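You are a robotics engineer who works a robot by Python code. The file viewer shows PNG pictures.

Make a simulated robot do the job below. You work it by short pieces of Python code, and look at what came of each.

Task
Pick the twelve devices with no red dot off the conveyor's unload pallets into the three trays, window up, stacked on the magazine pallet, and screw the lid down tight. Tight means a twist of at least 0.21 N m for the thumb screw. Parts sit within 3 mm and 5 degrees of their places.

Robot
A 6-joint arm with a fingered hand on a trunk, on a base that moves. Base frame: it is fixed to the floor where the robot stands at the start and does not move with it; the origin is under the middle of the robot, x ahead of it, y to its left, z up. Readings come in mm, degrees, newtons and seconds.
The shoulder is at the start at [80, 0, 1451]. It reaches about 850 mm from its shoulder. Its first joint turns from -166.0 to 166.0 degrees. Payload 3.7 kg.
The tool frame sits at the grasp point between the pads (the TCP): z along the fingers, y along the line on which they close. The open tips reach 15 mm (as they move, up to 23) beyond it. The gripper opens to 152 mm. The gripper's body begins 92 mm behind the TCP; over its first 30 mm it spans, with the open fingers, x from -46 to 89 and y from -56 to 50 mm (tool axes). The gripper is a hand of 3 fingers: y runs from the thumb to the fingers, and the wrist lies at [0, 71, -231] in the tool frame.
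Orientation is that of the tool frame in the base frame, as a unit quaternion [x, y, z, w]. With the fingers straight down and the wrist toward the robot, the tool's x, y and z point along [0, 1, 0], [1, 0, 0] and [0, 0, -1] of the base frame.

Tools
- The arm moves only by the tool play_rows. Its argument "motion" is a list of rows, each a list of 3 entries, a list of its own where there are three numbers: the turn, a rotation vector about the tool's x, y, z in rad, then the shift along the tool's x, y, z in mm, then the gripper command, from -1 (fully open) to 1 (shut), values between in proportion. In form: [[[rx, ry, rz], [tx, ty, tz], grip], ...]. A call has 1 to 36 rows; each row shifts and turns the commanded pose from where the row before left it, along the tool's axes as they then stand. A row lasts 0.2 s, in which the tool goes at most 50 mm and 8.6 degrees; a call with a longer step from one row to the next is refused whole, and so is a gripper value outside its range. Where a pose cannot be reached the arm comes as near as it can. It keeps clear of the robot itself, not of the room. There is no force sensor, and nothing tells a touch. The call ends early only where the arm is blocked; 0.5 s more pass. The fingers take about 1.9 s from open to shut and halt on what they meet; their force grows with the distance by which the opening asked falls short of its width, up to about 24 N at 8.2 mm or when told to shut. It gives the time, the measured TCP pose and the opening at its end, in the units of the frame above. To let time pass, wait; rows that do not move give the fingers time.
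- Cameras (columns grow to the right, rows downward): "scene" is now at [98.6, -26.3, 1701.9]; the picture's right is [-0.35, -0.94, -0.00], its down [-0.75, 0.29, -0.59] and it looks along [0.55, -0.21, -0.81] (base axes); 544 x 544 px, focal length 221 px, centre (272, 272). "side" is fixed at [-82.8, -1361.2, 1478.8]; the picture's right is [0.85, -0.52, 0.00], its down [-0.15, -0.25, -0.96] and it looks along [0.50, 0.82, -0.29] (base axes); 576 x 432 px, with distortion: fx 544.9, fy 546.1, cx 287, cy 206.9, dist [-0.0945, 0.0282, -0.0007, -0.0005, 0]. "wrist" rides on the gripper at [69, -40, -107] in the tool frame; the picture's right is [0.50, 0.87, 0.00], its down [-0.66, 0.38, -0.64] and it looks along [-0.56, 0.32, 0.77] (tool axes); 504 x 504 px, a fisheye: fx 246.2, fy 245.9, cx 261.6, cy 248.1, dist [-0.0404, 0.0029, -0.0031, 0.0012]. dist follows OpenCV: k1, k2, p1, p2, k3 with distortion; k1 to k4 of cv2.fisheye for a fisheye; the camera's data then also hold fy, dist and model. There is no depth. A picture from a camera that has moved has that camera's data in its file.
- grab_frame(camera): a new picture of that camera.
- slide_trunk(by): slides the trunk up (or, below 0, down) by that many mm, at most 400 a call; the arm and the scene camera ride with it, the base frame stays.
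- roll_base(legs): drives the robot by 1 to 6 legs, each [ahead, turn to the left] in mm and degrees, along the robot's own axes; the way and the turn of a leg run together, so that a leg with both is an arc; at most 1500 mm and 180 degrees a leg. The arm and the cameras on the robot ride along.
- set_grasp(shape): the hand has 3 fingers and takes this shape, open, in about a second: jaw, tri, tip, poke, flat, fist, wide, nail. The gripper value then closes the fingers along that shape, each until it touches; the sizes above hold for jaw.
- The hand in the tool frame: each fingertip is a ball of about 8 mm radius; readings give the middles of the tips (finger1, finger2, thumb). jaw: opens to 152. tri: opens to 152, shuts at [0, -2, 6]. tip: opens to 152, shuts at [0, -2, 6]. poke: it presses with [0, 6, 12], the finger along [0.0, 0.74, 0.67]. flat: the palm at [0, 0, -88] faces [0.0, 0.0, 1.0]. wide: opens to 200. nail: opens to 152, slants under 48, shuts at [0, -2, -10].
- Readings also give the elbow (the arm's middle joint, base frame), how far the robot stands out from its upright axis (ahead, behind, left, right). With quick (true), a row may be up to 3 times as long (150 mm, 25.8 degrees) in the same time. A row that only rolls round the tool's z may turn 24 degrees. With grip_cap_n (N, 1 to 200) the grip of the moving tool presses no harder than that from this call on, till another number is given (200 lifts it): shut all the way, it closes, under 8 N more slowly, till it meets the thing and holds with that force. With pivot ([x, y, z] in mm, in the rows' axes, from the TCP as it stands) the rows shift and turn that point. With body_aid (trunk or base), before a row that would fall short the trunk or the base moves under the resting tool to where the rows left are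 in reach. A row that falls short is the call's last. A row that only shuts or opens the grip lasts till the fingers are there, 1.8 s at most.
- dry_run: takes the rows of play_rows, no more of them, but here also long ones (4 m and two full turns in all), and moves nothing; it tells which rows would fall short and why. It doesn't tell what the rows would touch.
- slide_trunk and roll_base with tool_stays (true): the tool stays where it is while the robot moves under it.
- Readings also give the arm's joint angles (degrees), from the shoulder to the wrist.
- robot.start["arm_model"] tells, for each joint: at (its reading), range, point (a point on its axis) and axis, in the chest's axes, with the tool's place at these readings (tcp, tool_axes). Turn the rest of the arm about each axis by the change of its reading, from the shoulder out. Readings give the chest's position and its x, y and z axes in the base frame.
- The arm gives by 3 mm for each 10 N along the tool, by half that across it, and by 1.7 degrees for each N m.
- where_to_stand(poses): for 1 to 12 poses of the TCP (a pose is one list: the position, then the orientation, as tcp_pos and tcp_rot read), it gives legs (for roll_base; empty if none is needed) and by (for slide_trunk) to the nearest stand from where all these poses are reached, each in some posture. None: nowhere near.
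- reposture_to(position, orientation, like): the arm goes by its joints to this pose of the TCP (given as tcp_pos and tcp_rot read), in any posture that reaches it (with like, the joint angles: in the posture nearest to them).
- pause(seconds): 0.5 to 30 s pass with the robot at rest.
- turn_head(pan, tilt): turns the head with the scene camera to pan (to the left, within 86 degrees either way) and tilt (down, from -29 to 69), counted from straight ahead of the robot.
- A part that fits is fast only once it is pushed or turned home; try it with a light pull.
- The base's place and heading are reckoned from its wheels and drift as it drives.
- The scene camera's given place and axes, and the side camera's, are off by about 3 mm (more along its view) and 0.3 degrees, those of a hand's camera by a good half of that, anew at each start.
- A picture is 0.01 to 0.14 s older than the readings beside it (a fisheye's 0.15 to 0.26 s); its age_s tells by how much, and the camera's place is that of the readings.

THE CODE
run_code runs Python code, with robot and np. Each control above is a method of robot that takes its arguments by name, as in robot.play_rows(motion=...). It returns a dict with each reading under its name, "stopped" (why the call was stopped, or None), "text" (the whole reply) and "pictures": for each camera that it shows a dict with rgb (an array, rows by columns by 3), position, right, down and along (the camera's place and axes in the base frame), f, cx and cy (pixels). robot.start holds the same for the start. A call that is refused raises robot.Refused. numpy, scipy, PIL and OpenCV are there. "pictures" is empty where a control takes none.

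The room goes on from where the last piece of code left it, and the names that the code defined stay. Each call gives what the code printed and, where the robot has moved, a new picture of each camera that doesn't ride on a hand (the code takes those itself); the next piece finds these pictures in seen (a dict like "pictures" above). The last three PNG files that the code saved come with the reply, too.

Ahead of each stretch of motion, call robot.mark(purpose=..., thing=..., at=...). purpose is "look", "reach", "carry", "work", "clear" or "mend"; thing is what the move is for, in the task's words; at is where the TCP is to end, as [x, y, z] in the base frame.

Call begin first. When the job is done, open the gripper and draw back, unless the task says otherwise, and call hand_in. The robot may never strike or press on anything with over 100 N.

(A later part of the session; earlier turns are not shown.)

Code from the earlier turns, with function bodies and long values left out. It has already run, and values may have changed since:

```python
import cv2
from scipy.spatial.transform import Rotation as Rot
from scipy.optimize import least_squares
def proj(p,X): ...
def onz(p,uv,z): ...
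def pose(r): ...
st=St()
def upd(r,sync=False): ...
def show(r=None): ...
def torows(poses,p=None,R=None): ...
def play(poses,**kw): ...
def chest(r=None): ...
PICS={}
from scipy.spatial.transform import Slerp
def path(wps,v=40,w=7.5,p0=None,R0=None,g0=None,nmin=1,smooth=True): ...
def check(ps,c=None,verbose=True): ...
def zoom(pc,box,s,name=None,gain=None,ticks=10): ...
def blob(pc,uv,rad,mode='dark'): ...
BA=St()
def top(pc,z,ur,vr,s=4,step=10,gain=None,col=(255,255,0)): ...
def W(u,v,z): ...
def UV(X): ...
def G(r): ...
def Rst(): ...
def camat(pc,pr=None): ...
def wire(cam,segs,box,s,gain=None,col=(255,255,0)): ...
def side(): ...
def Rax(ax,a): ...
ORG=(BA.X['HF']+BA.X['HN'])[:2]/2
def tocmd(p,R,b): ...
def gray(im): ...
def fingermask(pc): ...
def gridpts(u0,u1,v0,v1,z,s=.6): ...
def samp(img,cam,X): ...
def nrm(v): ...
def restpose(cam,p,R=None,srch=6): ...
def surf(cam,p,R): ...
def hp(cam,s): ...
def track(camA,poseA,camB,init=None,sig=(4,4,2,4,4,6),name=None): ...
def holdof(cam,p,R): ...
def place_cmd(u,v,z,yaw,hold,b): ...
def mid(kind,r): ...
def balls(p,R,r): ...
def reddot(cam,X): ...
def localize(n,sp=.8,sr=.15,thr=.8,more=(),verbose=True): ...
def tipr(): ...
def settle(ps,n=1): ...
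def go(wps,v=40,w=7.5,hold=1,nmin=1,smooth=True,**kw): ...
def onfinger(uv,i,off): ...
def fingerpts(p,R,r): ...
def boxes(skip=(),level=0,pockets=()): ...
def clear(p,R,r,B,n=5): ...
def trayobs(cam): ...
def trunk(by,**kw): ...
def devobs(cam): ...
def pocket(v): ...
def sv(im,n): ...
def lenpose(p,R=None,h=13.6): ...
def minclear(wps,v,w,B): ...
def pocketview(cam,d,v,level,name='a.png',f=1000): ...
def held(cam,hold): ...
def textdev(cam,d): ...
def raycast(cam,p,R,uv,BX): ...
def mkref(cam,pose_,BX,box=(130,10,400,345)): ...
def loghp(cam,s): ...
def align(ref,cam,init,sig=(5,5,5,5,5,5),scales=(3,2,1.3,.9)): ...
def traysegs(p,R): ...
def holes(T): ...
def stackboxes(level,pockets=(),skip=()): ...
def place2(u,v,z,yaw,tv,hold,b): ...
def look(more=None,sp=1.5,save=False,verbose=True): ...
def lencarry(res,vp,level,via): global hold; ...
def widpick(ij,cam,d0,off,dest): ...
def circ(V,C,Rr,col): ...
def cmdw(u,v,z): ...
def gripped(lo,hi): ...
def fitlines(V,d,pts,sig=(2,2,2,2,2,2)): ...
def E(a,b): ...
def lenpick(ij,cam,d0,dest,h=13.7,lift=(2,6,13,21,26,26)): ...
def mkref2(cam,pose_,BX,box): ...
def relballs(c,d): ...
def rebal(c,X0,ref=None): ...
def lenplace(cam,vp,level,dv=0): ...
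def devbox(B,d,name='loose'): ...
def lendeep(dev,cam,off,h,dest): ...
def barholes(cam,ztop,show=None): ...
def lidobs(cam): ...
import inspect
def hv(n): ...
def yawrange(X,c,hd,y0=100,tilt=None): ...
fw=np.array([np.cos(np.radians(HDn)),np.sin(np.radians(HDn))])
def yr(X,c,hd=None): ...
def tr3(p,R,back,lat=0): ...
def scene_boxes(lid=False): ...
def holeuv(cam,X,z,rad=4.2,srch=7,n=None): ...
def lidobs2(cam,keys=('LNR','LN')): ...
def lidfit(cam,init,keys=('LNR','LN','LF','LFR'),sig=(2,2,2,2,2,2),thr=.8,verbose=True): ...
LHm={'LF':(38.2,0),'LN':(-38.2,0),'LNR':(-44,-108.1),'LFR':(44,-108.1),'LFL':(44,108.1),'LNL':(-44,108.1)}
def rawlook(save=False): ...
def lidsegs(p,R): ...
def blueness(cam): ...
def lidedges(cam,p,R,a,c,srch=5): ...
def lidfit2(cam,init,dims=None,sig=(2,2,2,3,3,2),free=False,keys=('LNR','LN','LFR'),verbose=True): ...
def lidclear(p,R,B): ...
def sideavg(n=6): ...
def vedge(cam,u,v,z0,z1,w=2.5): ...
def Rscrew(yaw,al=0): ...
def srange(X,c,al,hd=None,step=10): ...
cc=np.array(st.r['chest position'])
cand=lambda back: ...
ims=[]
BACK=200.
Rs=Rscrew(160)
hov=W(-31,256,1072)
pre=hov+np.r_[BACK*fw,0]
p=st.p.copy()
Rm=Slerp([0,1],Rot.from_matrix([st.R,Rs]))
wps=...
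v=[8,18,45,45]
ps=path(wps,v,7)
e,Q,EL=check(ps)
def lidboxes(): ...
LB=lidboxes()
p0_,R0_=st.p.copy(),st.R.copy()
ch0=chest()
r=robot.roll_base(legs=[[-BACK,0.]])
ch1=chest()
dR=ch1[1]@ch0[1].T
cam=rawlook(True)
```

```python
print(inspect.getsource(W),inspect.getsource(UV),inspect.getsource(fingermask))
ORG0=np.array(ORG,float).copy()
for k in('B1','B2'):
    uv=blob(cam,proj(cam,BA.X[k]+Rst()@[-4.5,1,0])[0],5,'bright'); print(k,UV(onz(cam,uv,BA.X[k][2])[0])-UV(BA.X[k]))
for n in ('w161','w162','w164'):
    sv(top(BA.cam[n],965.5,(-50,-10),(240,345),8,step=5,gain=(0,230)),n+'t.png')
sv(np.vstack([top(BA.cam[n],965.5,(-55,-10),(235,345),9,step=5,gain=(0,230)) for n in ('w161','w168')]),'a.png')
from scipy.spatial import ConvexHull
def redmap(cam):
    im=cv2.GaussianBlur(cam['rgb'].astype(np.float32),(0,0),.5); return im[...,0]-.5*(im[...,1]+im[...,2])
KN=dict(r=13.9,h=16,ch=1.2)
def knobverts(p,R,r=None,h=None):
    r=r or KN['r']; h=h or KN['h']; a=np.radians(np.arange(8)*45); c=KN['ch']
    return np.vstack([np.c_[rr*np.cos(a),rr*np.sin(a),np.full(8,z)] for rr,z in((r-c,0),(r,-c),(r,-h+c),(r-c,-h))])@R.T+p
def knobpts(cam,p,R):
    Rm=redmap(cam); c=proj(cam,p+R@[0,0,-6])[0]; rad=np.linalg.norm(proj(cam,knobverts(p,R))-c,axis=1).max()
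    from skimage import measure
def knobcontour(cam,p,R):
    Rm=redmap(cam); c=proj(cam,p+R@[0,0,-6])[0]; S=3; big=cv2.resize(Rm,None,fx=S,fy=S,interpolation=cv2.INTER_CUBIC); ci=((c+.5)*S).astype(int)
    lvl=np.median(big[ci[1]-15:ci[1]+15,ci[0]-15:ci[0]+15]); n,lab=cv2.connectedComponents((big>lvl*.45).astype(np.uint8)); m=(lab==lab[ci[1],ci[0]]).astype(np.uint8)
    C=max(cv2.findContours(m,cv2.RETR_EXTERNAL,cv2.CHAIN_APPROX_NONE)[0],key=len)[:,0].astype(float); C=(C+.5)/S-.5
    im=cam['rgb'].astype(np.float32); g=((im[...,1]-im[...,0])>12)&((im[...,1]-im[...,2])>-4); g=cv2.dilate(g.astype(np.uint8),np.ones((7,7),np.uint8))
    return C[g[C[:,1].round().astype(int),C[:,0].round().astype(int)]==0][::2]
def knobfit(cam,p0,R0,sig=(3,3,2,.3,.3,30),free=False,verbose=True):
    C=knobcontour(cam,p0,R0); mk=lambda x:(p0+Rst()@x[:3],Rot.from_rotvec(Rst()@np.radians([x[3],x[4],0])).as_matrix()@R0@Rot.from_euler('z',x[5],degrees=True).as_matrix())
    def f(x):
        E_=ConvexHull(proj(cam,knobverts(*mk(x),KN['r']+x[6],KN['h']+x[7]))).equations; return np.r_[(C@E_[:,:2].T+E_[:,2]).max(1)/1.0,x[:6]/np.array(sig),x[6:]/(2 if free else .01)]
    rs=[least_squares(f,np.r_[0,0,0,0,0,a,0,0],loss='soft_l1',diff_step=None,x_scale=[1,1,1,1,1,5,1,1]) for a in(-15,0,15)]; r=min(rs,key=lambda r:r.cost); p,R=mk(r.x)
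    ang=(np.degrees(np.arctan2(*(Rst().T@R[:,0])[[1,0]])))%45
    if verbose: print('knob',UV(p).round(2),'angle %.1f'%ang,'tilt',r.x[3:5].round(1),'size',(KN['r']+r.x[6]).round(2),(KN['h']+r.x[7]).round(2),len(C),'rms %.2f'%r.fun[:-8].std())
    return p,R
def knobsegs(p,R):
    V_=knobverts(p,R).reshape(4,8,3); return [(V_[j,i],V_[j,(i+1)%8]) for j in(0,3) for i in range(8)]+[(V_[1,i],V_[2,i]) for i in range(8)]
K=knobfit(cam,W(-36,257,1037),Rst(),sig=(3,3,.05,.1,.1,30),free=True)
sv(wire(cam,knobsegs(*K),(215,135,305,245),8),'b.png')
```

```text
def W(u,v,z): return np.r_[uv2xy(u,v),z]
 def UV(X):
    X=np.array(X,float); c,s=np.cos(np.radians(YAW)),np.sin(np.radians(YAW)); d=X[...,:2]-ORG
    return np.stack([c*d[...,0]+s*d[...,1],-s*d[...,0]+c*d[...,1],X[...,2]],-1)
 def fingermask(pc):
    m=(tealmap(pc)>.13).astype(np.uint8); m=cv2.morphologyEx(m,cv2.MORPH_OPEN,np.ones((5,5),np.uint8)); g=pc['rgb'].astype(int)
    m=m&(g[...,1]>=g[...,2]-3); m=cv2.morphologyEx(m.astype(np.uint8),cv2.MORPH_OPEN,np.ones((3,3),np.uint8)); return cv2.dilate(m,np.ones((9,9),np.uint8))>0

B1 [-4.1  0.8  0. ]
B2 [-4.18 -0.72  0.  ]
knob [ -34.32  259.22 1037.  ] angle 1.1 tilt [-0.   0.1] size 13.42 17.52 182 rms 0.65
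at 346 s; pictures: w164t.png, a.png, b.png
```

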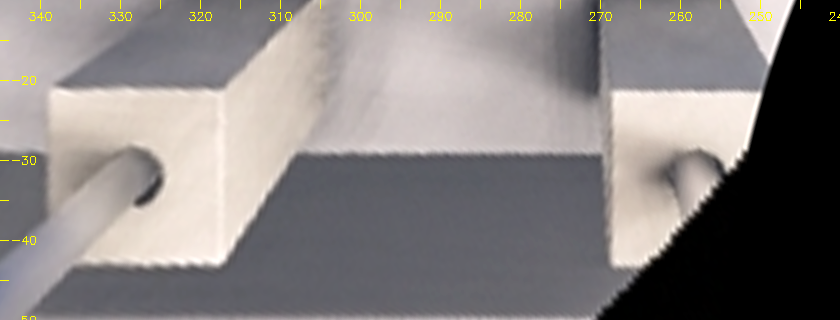

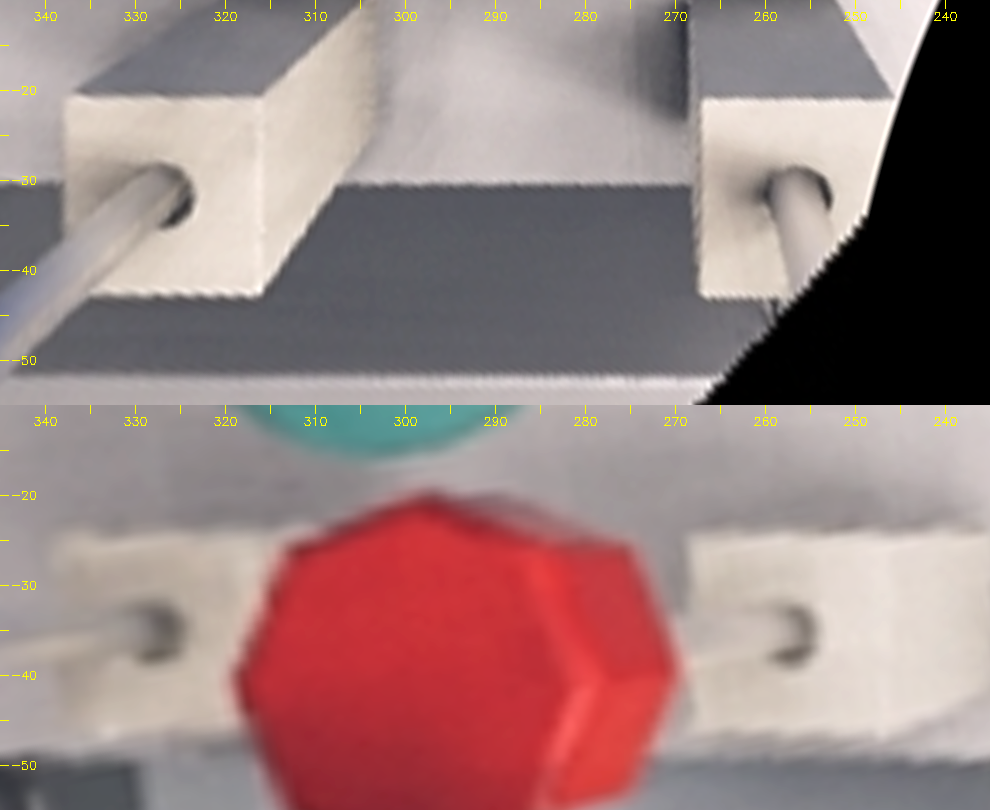

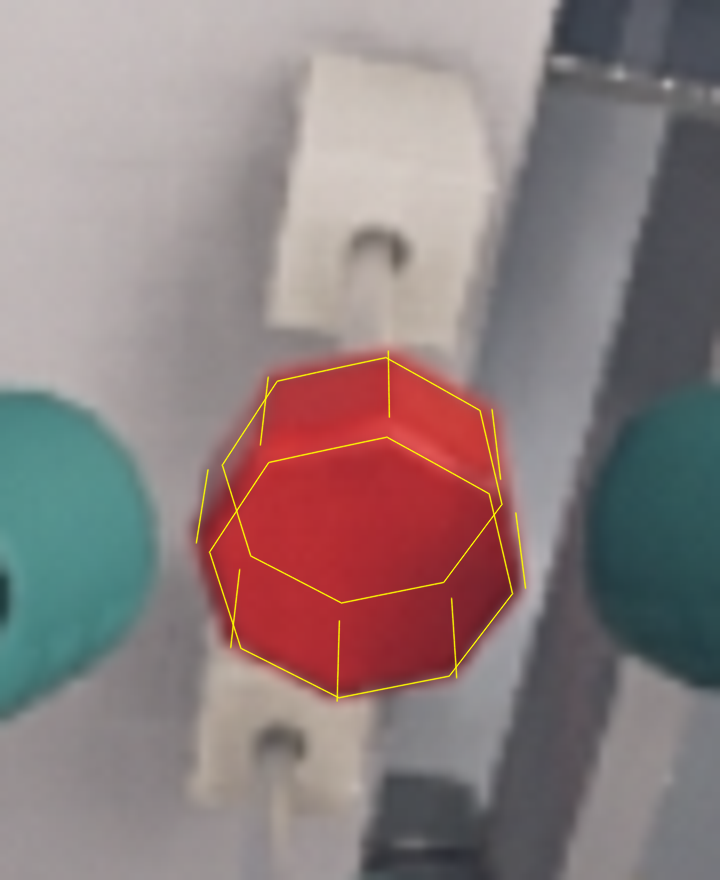

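```python
ORG=ORG0+(Rst()@[-4.0,.3,0])[:2]; KN['r']=13.6; KN['h']=16.5
K=knobfit(cam,K[0],Rst(),sig=(3,3,.05,.1,.1,30))
def cylclear(p,R,r,u,v,z0,z1,rad):
    F=fingerpts(p,R,r); X=UV(F[:,:3]); d=np.hypot(np.maximum(0,np.hypot(X[:,0]-u,X[:,1]-v)-rad),np.maximum(0,np.maximum(z0-X[:,2],X[:,2]-z1)))-F[:,3]; i=d.argmin(); return round(float(d[i]),1),int(F[i,4]),round(float(F[i,5]),1)
Rs=Rscrew(160); pg=K[0]+Rst()@[-.2,-.3,-8+8.5]
print([cylclear(pg+[0,0,d],Rs,[25.5]*3,-30,328,1020,1038,14) for d in(0,10)])
b=(pose(st.r)[0]-st.p,pose(st.r)[1]@st.R.T); b=(b[0],Rot.from_rotvec(Rot.from_matrix(b[1]).as_rotvec()*.6).as_matrix()); pt,Rt=tocmd(pg,Rs,b); H=st.p[2]-pt[2]; print(UV(pt)-UV(st.p))
play([(pt+[0,0,H*s],Rt,st.g) for s in (.85,.6,.35,.14,.03,0,0)]); show(); tipr()
cam=rawlook(True); K=knobfit(cam,K[0],Rst(),sig=(3,3,1.5,.1,.1,30)); print('knob-tcp',Rst().T@(K[0]-cam['tool'][0]))
sv(wire(cam,knobsegs(*K),(190,110,330,290),5),'b.png'); zoom(side(),(190,170,260,270),9,'a.png');
```

```text
knob [ -30.28  258.7  1037.  ] angle 0.0 tilt [-0.  0.] size 13.6 16.5 182 rms 0.68
[(6.4, 1, 1.0), (12.5, 1, 0.8)]
[  0.1    2.09 -32.9 ]
t 347.5 tcp [ 445.3 -144.8 1036.2] yaw 154.9 z [-0. -0. -1.] err [ 1.74 -0.01 -4.11] [-0.16  0.41  0.15] gap 34.9 stop None
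  q [-33.7, 35.6, 0.0, 72.4, -32.1, -83.9, -128.3] chest [-119.2, -354.9, 1476.3] tips [[21.3, 12.7, 5.8], [-23.2, 12.8, 5.9], [0.6, -26.2, 5.7]]
   t 347.5 gap 34.9 r [24.8  26.5  26.21] z [5.8 5.9 5.7]
w169
knob [ -27.31  258.52 1036.14] angle 0.3 tilt [0. 0.] size 13.6 16.5 192 rms 1.16
knob-tcp [ 1.35  0.13 -0.06]
at 348 s; pictures: scene, side, w169.png, b.png, a.png
```

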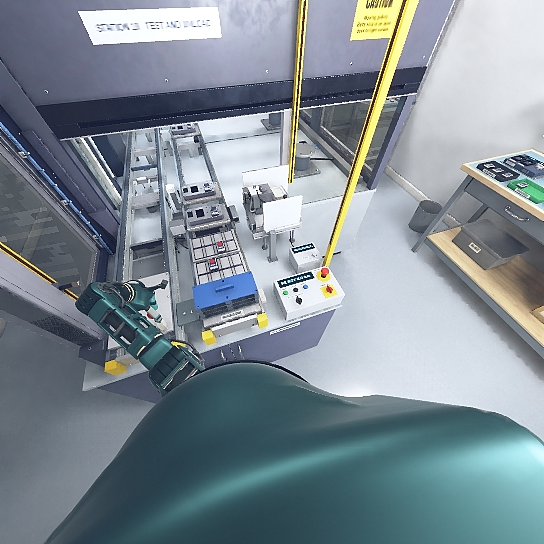

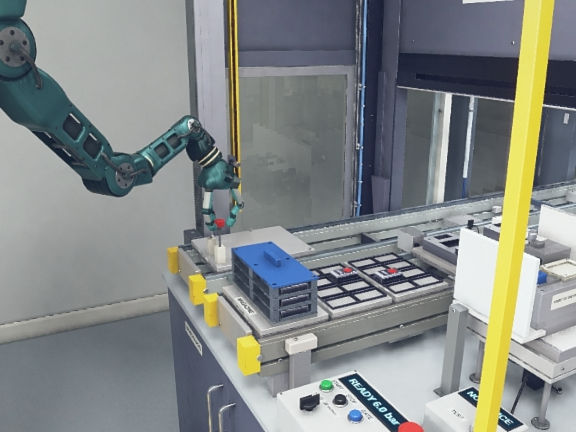

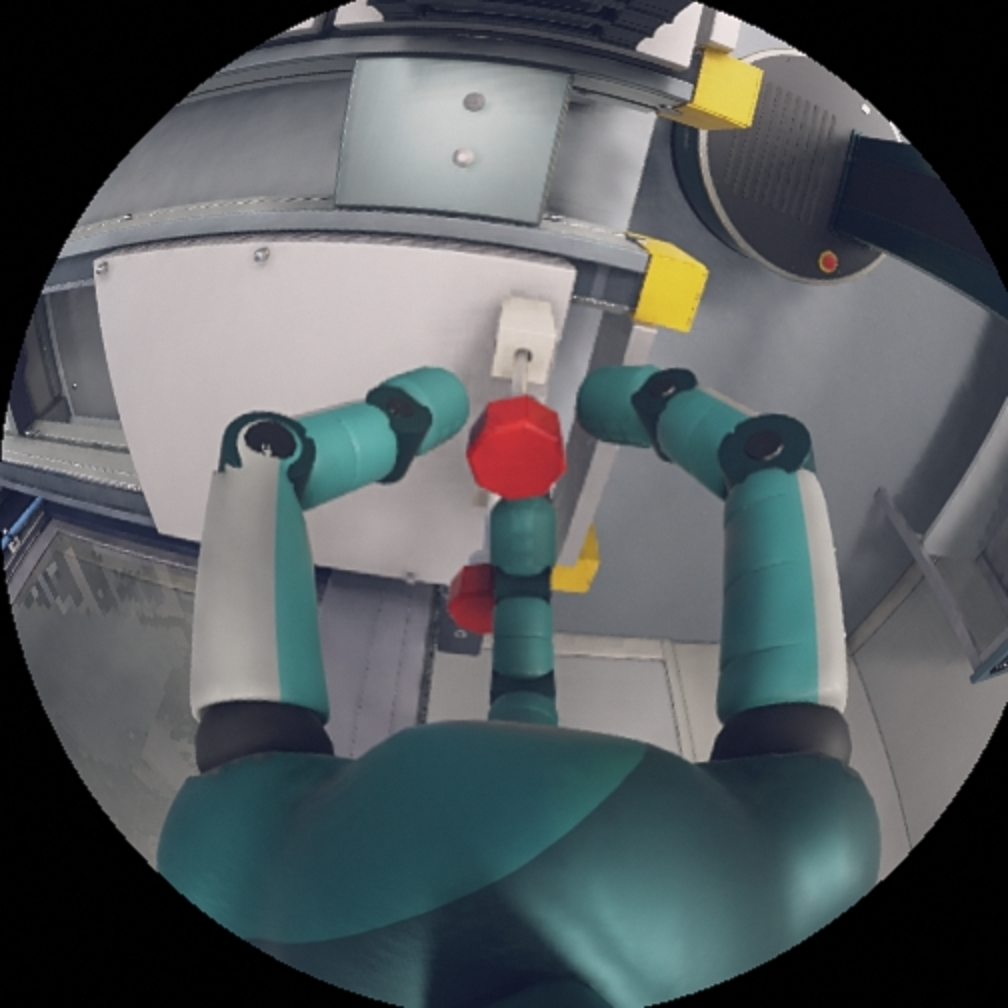

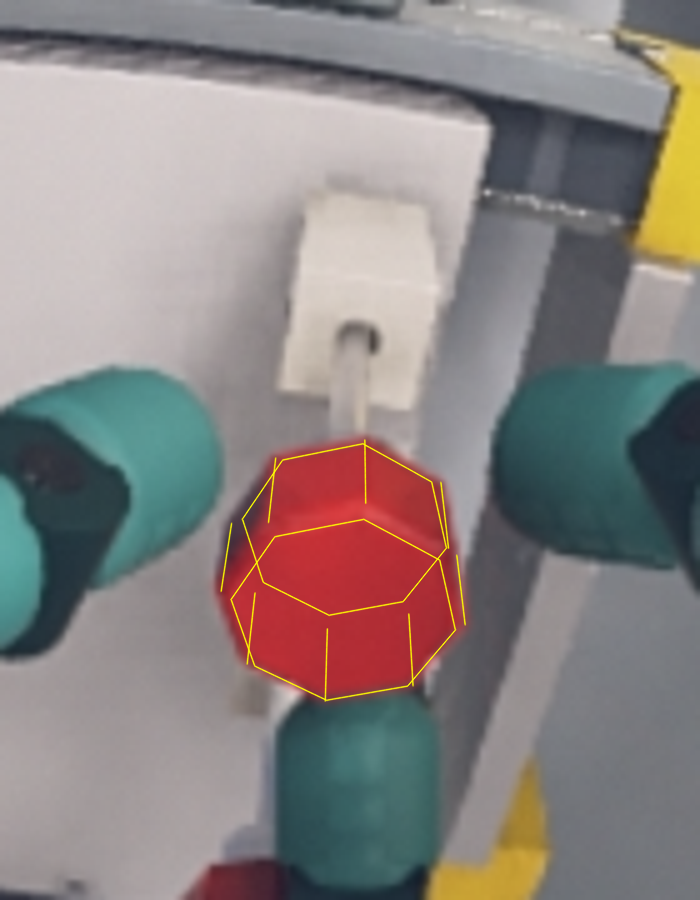

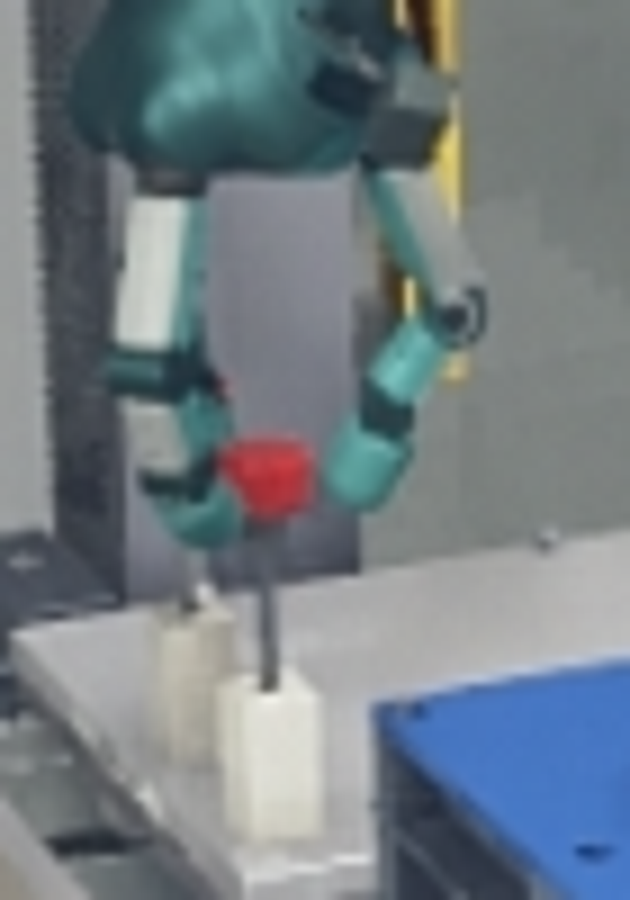

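```python
ORG=ORG0.copy()
for k in('B1','B2'):
    uv=blob(cam,proj(cam,BA.X[k])[0],5,'bright'); print(k,UV(onz(cam,uv,BA.X[k][2])[0])-UV(BA.X[k]))
ORG=ORG0+(Rst()@[-1.1,.2,0])[:2]
p=st.p+Rst()@[1.2,0,.6]; play([(p,st.R,G(21))]+[(p,st.R,G(15))]*3,grip_cap_n=12); show(); tipr()
c1=rawlook(); K1=knobfit(c1,K[0],Rst(),sig=(3,3,1.5,.1,.1,30)); print('knob-tcp',Rst().T@(K1[0]-c1['tool'][0]))
T=np.linalg.norm(np.array(st.r['fingertips'])[:,:2],axis=1)
sv(wire(c1,knobsegs(*K1),(190,110,330,290),5),'b.png')
if T.min()>16 and T.max()<24:
    robot.mark(purpose='carry',thing='thumb screw',at=W(38,0,1045).tolist())
    ax=Rst()@np.array([.012,.016,1]); p=st.p.copy(); play([(p+ax*d,st.R,st.g) for d in (3,9,18,29,40,50,56,58,58)]); show(); tipr()
    c2=rawlook(True); K2=knobfit(c2,K1[0]+c2['tool'][0]-c1['tool'][0],Rst(),sig=(3,3,1.5,.1,.1,30)); print('knob-tcp',Rst().T@(K2[0]-c2['tool'][0]))
    sa=sideavg(); sa['rgb']=sa['rgb'].astype(np.uint8); zoom(sa,(190,170,260,270),9,'a.png');
```

```text
B1 [ 5.26 -2.85  0.  ]
B2 [-1.98 -0.09  0.  ]
t 349.0 tcp [ 446.4 -145.1 1035.6] yaw 154.9 z [-0. -0. -1.] err [ 1.64 -0.2  -5.31] [-0.16  0.41  0.15] gap 23.0 stop None
  q [-33.7, 35.7, 0.0, 72.4, -32.1, -83.9, -128.4] chest [-119.1, -354.9, 1476.3] tips [[15.5, 9.2, 5.7], [-16.2, 8.6, 4.6], [0.4, -18.8, 5.2]]
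   t 349.0 gap 23.0 r [18.02 18.34 18.8 ] z [5.7 4.6 5.2]
w170
knob [ -29.45  259.37 1034.54] angle 0.6 tilt [ 0. -0.] size 13.6 16.5 127 rms 1.11
knob-tcp [ 0.99  1.08 -1.06]
t 351.3 tcp [ 447.9 -143.8 1096.2] yaw 154.9 z [-0. -0. -1.] err [ 2.37  0.24 -2.71] [-0.16  0.41  0.15] gap 23.1 stop None
  q [-33.7, 39.0, 0.0, 79.4, -31.9, -92.6, -133.8] chest [-119.0, -354.8, 1476.3] tips [[15.5, 9.2, 5.7], [-16.2, 8.6, 4.6], [0.4, -18.8, 5.2]]
   t 351.3 gap 23.1 r [18.02 18.34 18.8 ] z [5.7 4.6 5.2]
w171
knob [ -26.39  257.1  1102.78] angle 6.7 tilt [ 0.  -0.1] size 13.6 16.5 173 rms 4.01
knob-tcp [ 2.67 -2.62  6.58]
at 351 s; pictures: scene, side, b.png, w171.png, a.png
```

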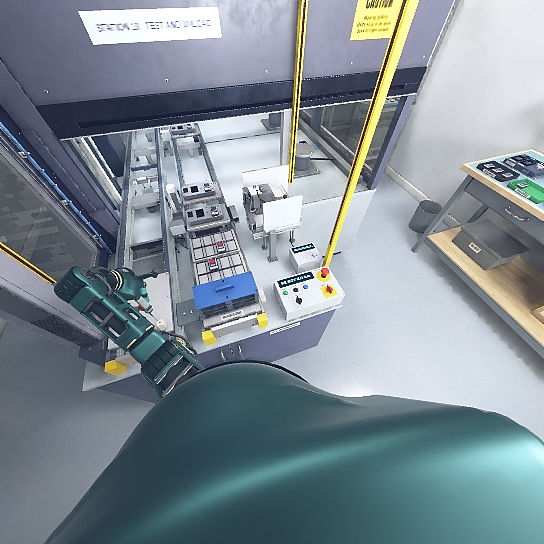

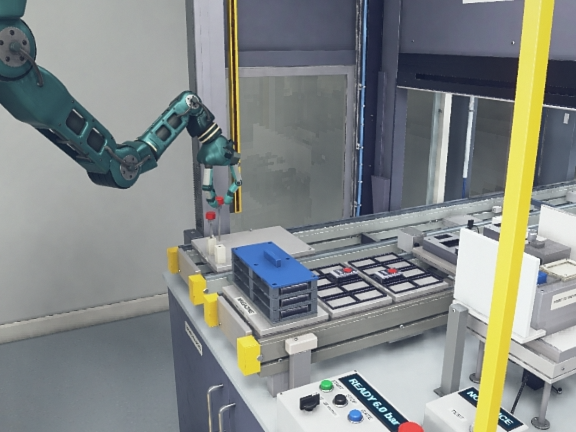

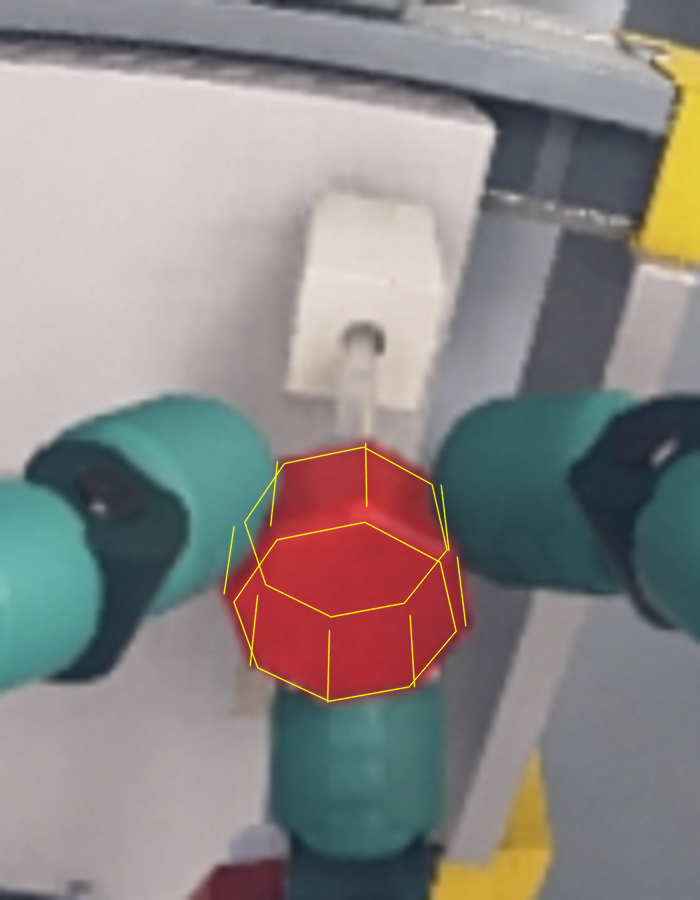

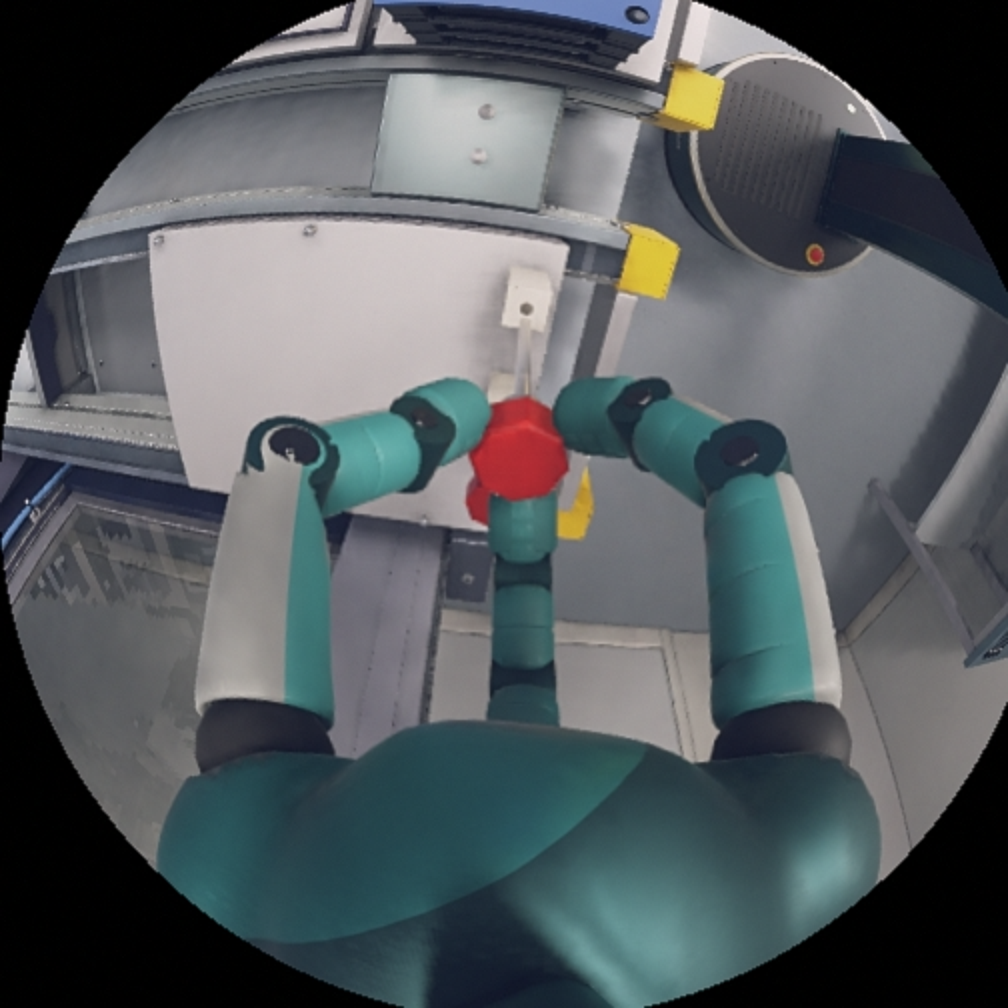

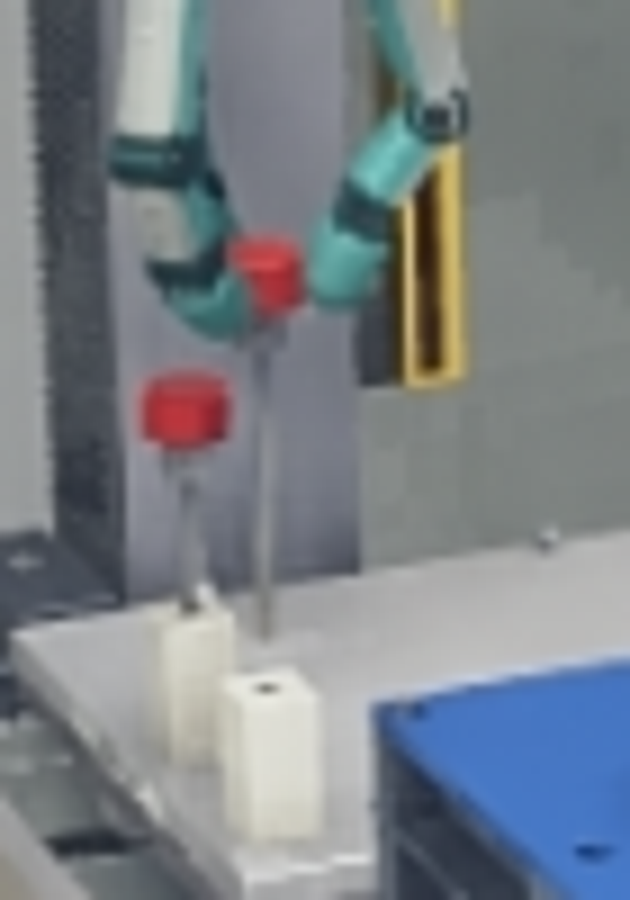

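```python
c2=BA.cam['w171']; tp,tR=c2['tool']; Ktop=tp+Rst()@[.9,.7,-.3]
sv(top(c2,980,(-50,-10),(235,300),16,step=2,gain=(60,220)),'a.png')
def W0(u,v,z): return W(u,v,z)+np.r_[ORG0-ORG,0]
S=[(W0(-31-8,256.5,z),W0(-31+8,256.5,z)) for z in (965.5,980,1068,1096)]+[(W0(-31,256.5,940),W0(-31,256.5,1110))]
sv(wire(sa,S,(205,190,235,255),16,gain=(30,220)),'b.png'); print(UV(tp),UV(c2['position']))
```

```text
[ -29.06  259.72 1096.2 ] [ -15.05  181.51 1204.07]
at 351 s; pictures: a.png, b.png
```

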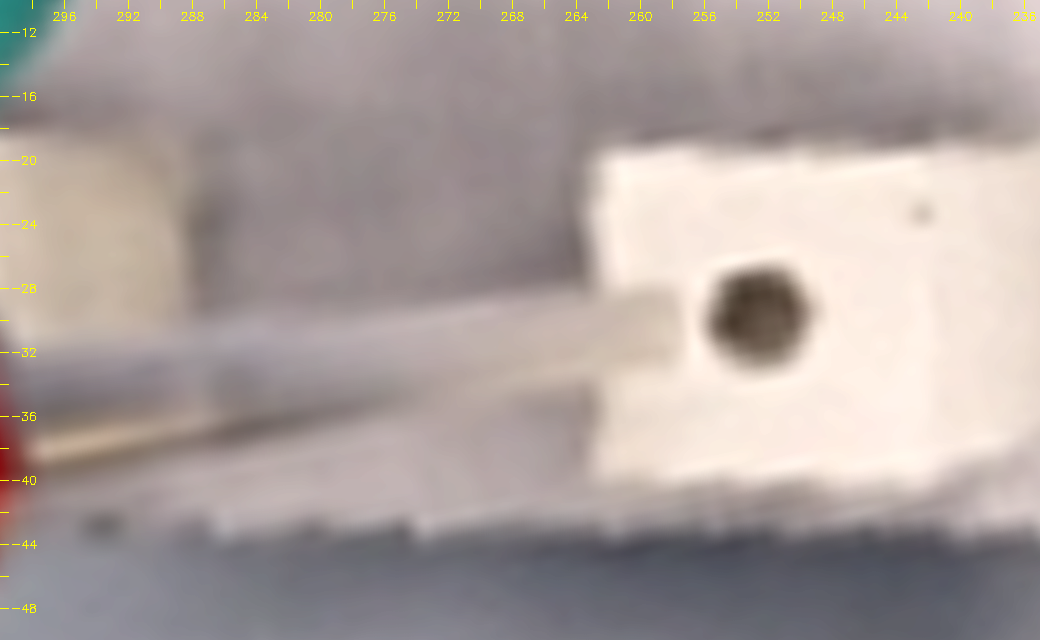

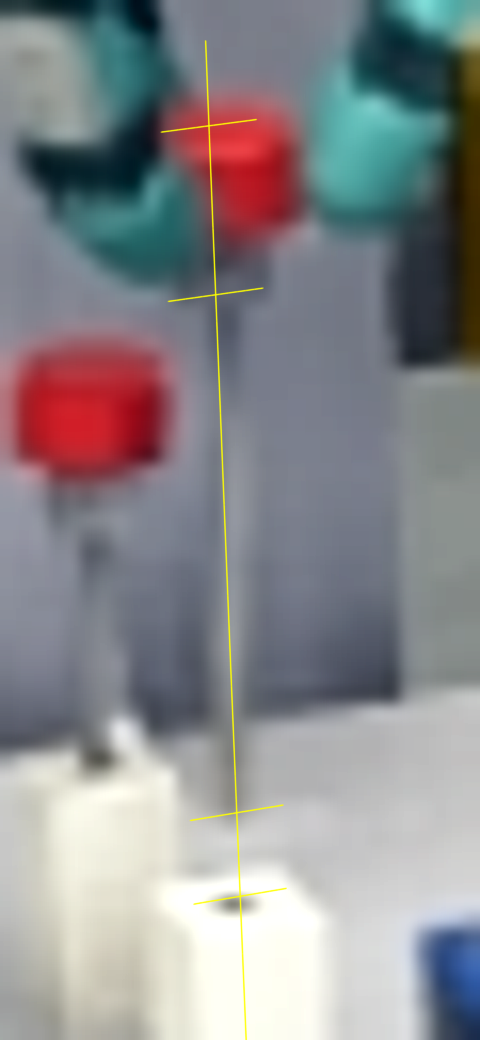

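```python
g=lambda c,z:top(c,z,(UV(c['tool'][0])[0]-22,UV(c['tool'][0])[0]+22),(UV(c['tool'][0])[1]-30,UV(c['tool'][0])[1]+22),12,step=2,gain=(20,200))
a=g(c2,tp[2]-.5); a2=g(BA.cam['w169'],BA.cam['w169']['tool'][0][2]-.2)
for im in(a,a2): cv2.drawMarker(im,(22*12,22*12),(255,255,255),0,20,1)
sv(np.hstack([a,a2]),'a.png')
print(UV(BA.cam['w169']['tool'][0]))
```

```text
[ -31.56  258.49 1036.2 ]
at 351 s; pictures: a.png
```

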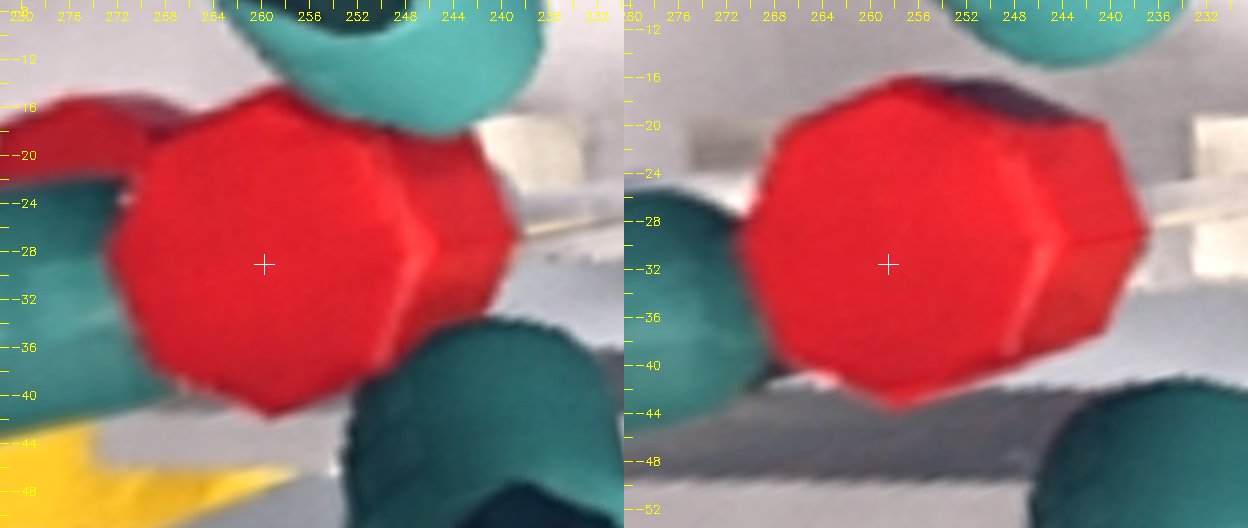

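```python
tipT=tR.T@(W(-30.7,259.8,980)-tp); topT=tR.T@(W(-27.9,259.8,tp[2]-.4)-tp); print(tipT,topT)
LID=(W(-.6,-.2,1011.3),Rax([0,0,1],-.4)@Rst())
def Rupright(yaw,tipT,topT):
    R=Rscrew(yaw); a=R@(topT-tipT); a/=np.linalg.norm(a); w=np.cross(a,[0,0,1]); return Rot.from_rotvec(w).as_matrix()@R
HOLE={k:LID[0]+LID[1]@[*LHm[k],0] for k in('LF','LN')}
Ru=Rupright(160,tipT,topT); b=(np.array([1.0,-.3,-3.0]),Rot.from_rotvec(np.radians([-.1,.25,.1])).as_matrix()); pt,Rt=tocmd(HOLE['LF']+[0,0,6]-Ru@tipT,Ru,b)
wps=[(st.p+Rst()@[8,-12,28],None,None),(pt+Rst()@[-22,150,12],Rt,None),(pt+Rst()@[0,45,10],Rt,None),(pt+Rst()@[0,4,5],Rt,None),(pt,Rt,None)]; v=[22,40,40,25,7]
ps=path(wps,v); e,Q,EL=check(ps); print([UV(p_+b[0]+R_@tipT).round().tolist() for p_,R_,g_ in ps])
if e<.5:
    go(wps,v); tipr(); cam=rawlook(True); L6=lidfit2(cam,LID,sig=(3,3,3,.3,.3,.5)); tipX=cam['tool'][0]+cam['tool'][1]@tipT; print('tip',UV(tipX),'hole',UV(L6[0]+L6[1]@[38.2,0,0]))
    sv(top(cam,L6[0][2],(10,66),(-30,40),14,step=2,gain=(0,200)),'a.png'); sa=sideavg(); sa['rgb']=sa['rgb'].astype(np.uint8); zoom(sa,(255,185,315,275),11,'b.png');
```

```text
[  0.22   1.12 116.21] [-0.47 -1.06  0.39]
rows 11 maxerr 0.0 qmin [ -34.   37.    0.   81.  -32.  -97. -162.] qmax [  -1.   41.    0.   92.  -14.  -90. -135.] lowest elbow [ 195. -369. 1226.]
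[[-30.0, 258.0, 989.0], [-25.0, 251.0, 1004.0], [-14.0, 229.0, 1017.0], [3.0, 189.0, 1026.0], [17.0, 147.0, 1029.0], [27.0, 106.0, 1029.0], [35.0, 66.0, 1028.0], [39.0, 33.0, 1027.0], [38.0, 7.0, 1023.0], [38.0, 1.0, 1020.0], [38.0, -0.0, 1017.0]]
rows 12 maxerr 0.0 qmin [ -34.   37.    0.   81.  -32.  -97. -162.] qmax [  -1.   41.    0.   92.  -14.  -90. -135.] lowest elbow [ 195. -369. 1226.]
t 353.8 tcp [ 491.8 -409.7 1132.1] yaw 155.0 z [ 0.02 -0.   -1.  ] err [ 2.97 -1.12 -4.41] [-0.    0.39  0.23] gap 12.7 stop None
  q [-1.2, 37.4, 0.0, 91.1, -14.4, -89.7, -162.2] chest [-118.9, -354.8, 1476.3] tips [[11.9, 8.0, 5.7], [-13.4, 7.4, 6.2], [0.3, -14.9, 5.3]]
   t 353.8 gap 12.7 r [14.34 15.31 14.9 ] z [5.7 6.2 5.3]
w172
lid2 uvz [  -0.86   -1.8  1009.48] rot(u,v,z) [ 0.03 -0.09 -0.43] dims 52.1 117.3 [(0, 1, 38), (0, -1, 30), (1, 1, 12), (1, -1, 31)] rms 0.18
tip [  39.33   -0.93 1015.89] hole [  37.34   -2.09 1009.54]
at 354 s; pictures: scene, side, w172.png, a.png, b.png
```

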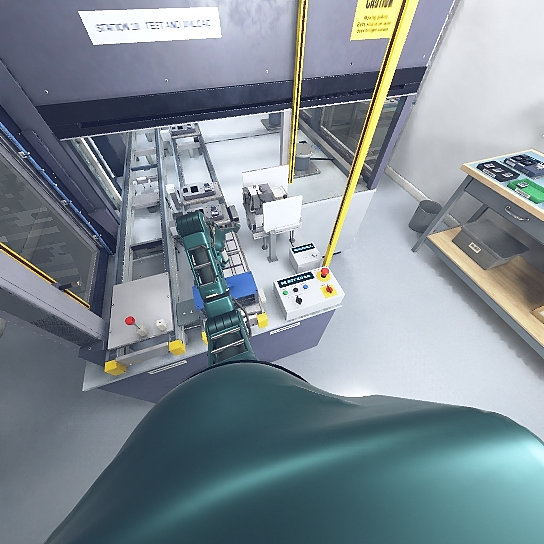

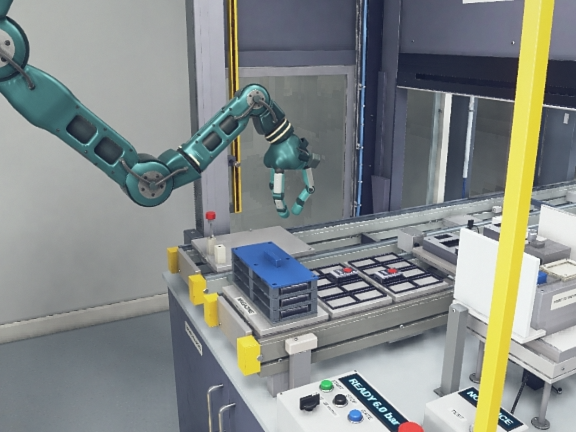

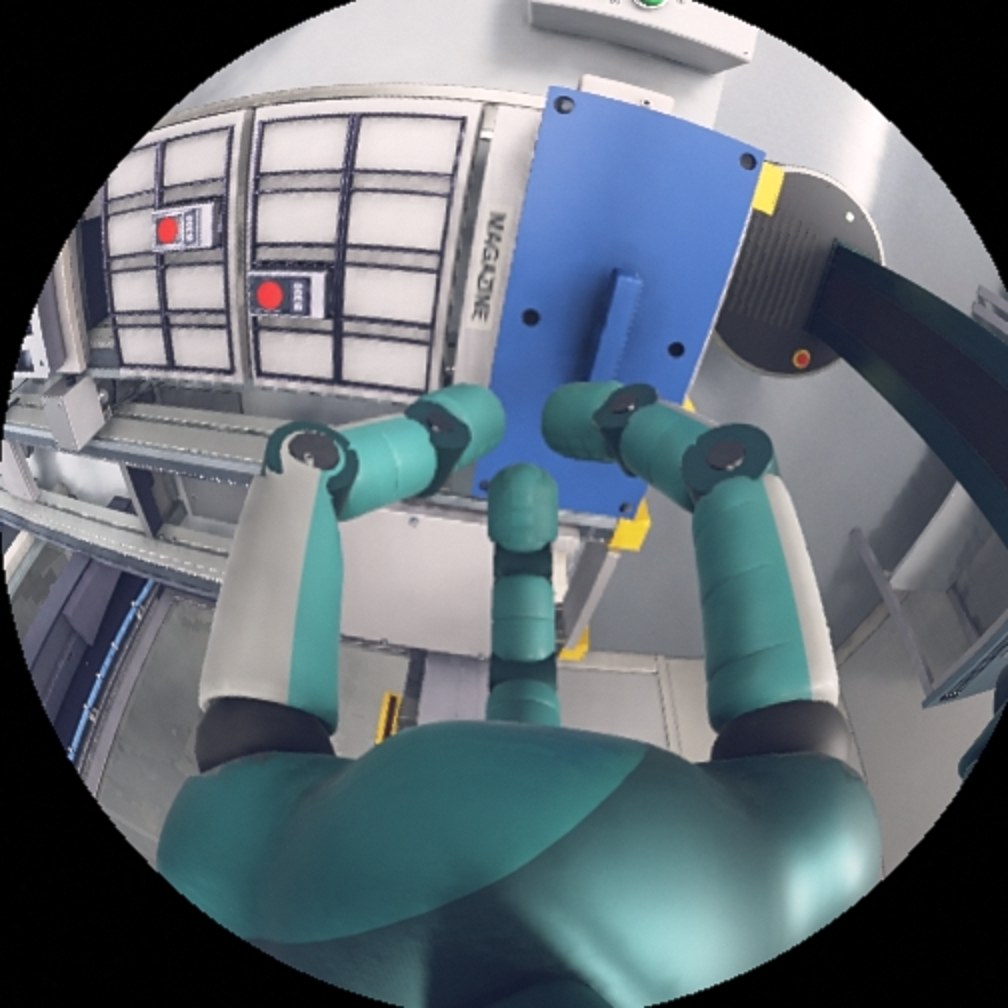

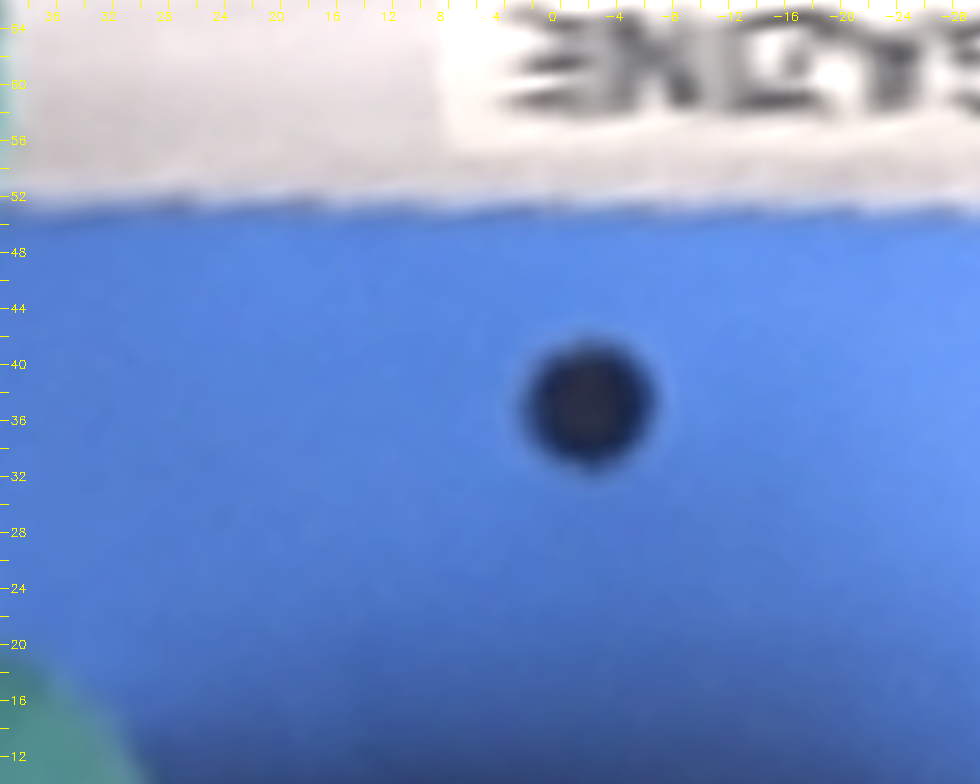

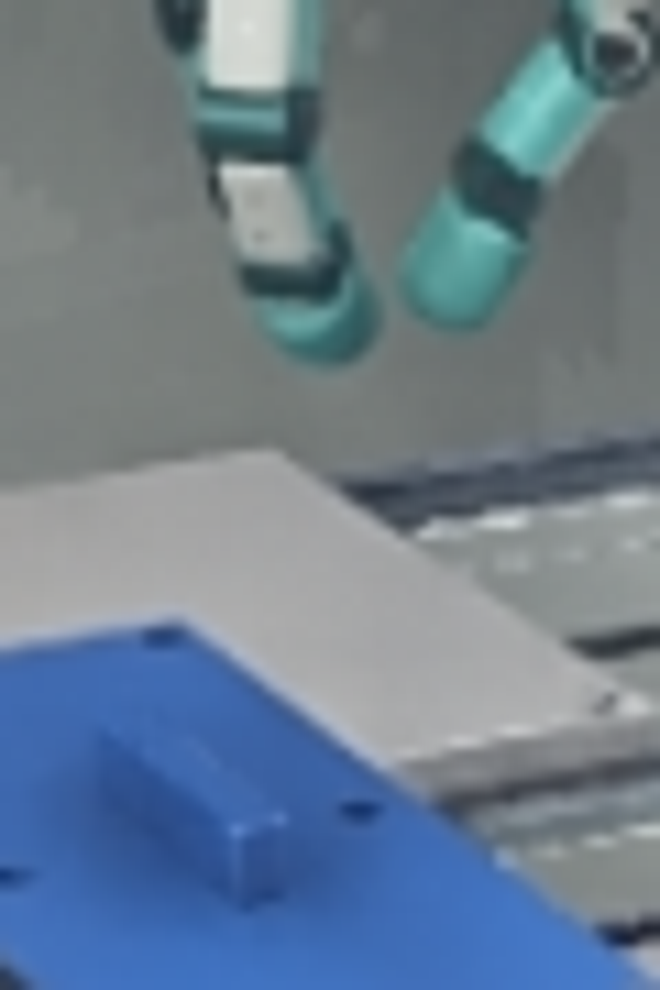

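```python
def avg(name,n=6):
    ps=[robot.grab_frame(camera=name)['pictures'][name] for _ in range(n)]; s=dict(ps[0]); s['rgb']=np.mean([p['rgb'].astype(float) for p in ps],0).astype(np.uint8); return s
sc=avg('scene'); sd_=avg('side')
def reds(pc,thr=35):
    m=(redmap(pc)>thr)&(pc['rgb'][...,1]<pc['rgb'][...,0]*.62); n,lab,stt,cen=cv2.connectedComponentsWithStats(m.astype(np.uint8)); return [(cen[i].round(1).tolist(),int(stt[i,4])) for i in range(1,n)]
print('scene',reds(sc,25)); print('side',reds(sd_,25)); print('wrist',reds(cam,25))
zoom(sc,(70,240,290,420),5,'a.png'); zoom(sd_,(130,190,400,432),4,'b.png');
```

```text
scene [([403.0, 1.0], 1), ([405.0, 0.5], 2), ([304.5, 4.0], 6), ([402.0, 3.5], 2), ([404.0, 4.0], 1), ([401.0, 6.0], 1), ([403.0, 7.5], 2), ([303.0, 8.0], 1), ([303.0, 10.0], 1), ([400.0, 10.0], 1), ([402.0, 10.5], 2), ([298.1, 83.2], 214), ([399.0, 14.0], 1), ([401.0, 14.0], 1), ([398.0, 16.0], 1), ([400.0, 16.5], 2), ([397.5, 21.5], 4), ([399.0, 20.0], 1), ([396.0, 23.5], 2), ([395.0, 26.5], 2), ([397.0, 27.0], 1), ([394.0, 30.0], 1), ([396.0, 30.0], 1), ([376.3, 90.6], 250), ([351.4, 171.9], 29), ([291.0, 175.0], 11), ([347.0, 188.0], 1), ([346.0, 191.0], 1), ([345.0, 194.0], 1), ([344.0, 197.0], 1), ([342.0, 202.5], 6), ([341.0, 207.0], 1), ([340.0, 210.0], 1), ([339.0, 212.5], 2), ([338.0, 216.5], 2), ([337.0, 220.0], 1), ([334.9, 225.5], 8), ([333.0, 232.5], 2), ([332.0, 235.5], 2), ([331.0, 239.0], 1), ([0.0, 245.0], 1), ([2.8, 248.0], 8), ([11.7, 254.1], 29), ([35.4, 270.4], 74), ([324.1, 272.0], 57), ([54.0, 282.0], 1), ([328.7, 288.9], 31), ([76.7, 298.8], 36), ([540.0, 306.0], 1), ([129.5, 320.4], 67)]
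side [([232.0, 0.5], 2), ([232.0, 6.5], 2), ([232.0, 12.0], 1), ([233.0, 39.5], 16), ([233.2, 58.8], 19), ([234.0, 69.0], 1), ([234.0, 75.0], 3), ([234.0, 86.0], 1), ([234.0, 89.0], 1), ([236.0, 147.0], 1), ([236.0, 152.0], 7), ([236.0, 170.5], 2), ([237.0, 185.0], 7), ([237.0, 196.0], 7), ([210.1, 215.3], 67), ([347.3, 269.6], 31), ([391.9, 270.4], 33), ([409.3, 427.1], 215)]
wrist [([83.2, 114.8], 113), ([134.5, 147.1], 165), ([400.8, 179.5], 28), ([193.0, 366.0], 1)]
at 354 s; pictures: a.png, b.png
```

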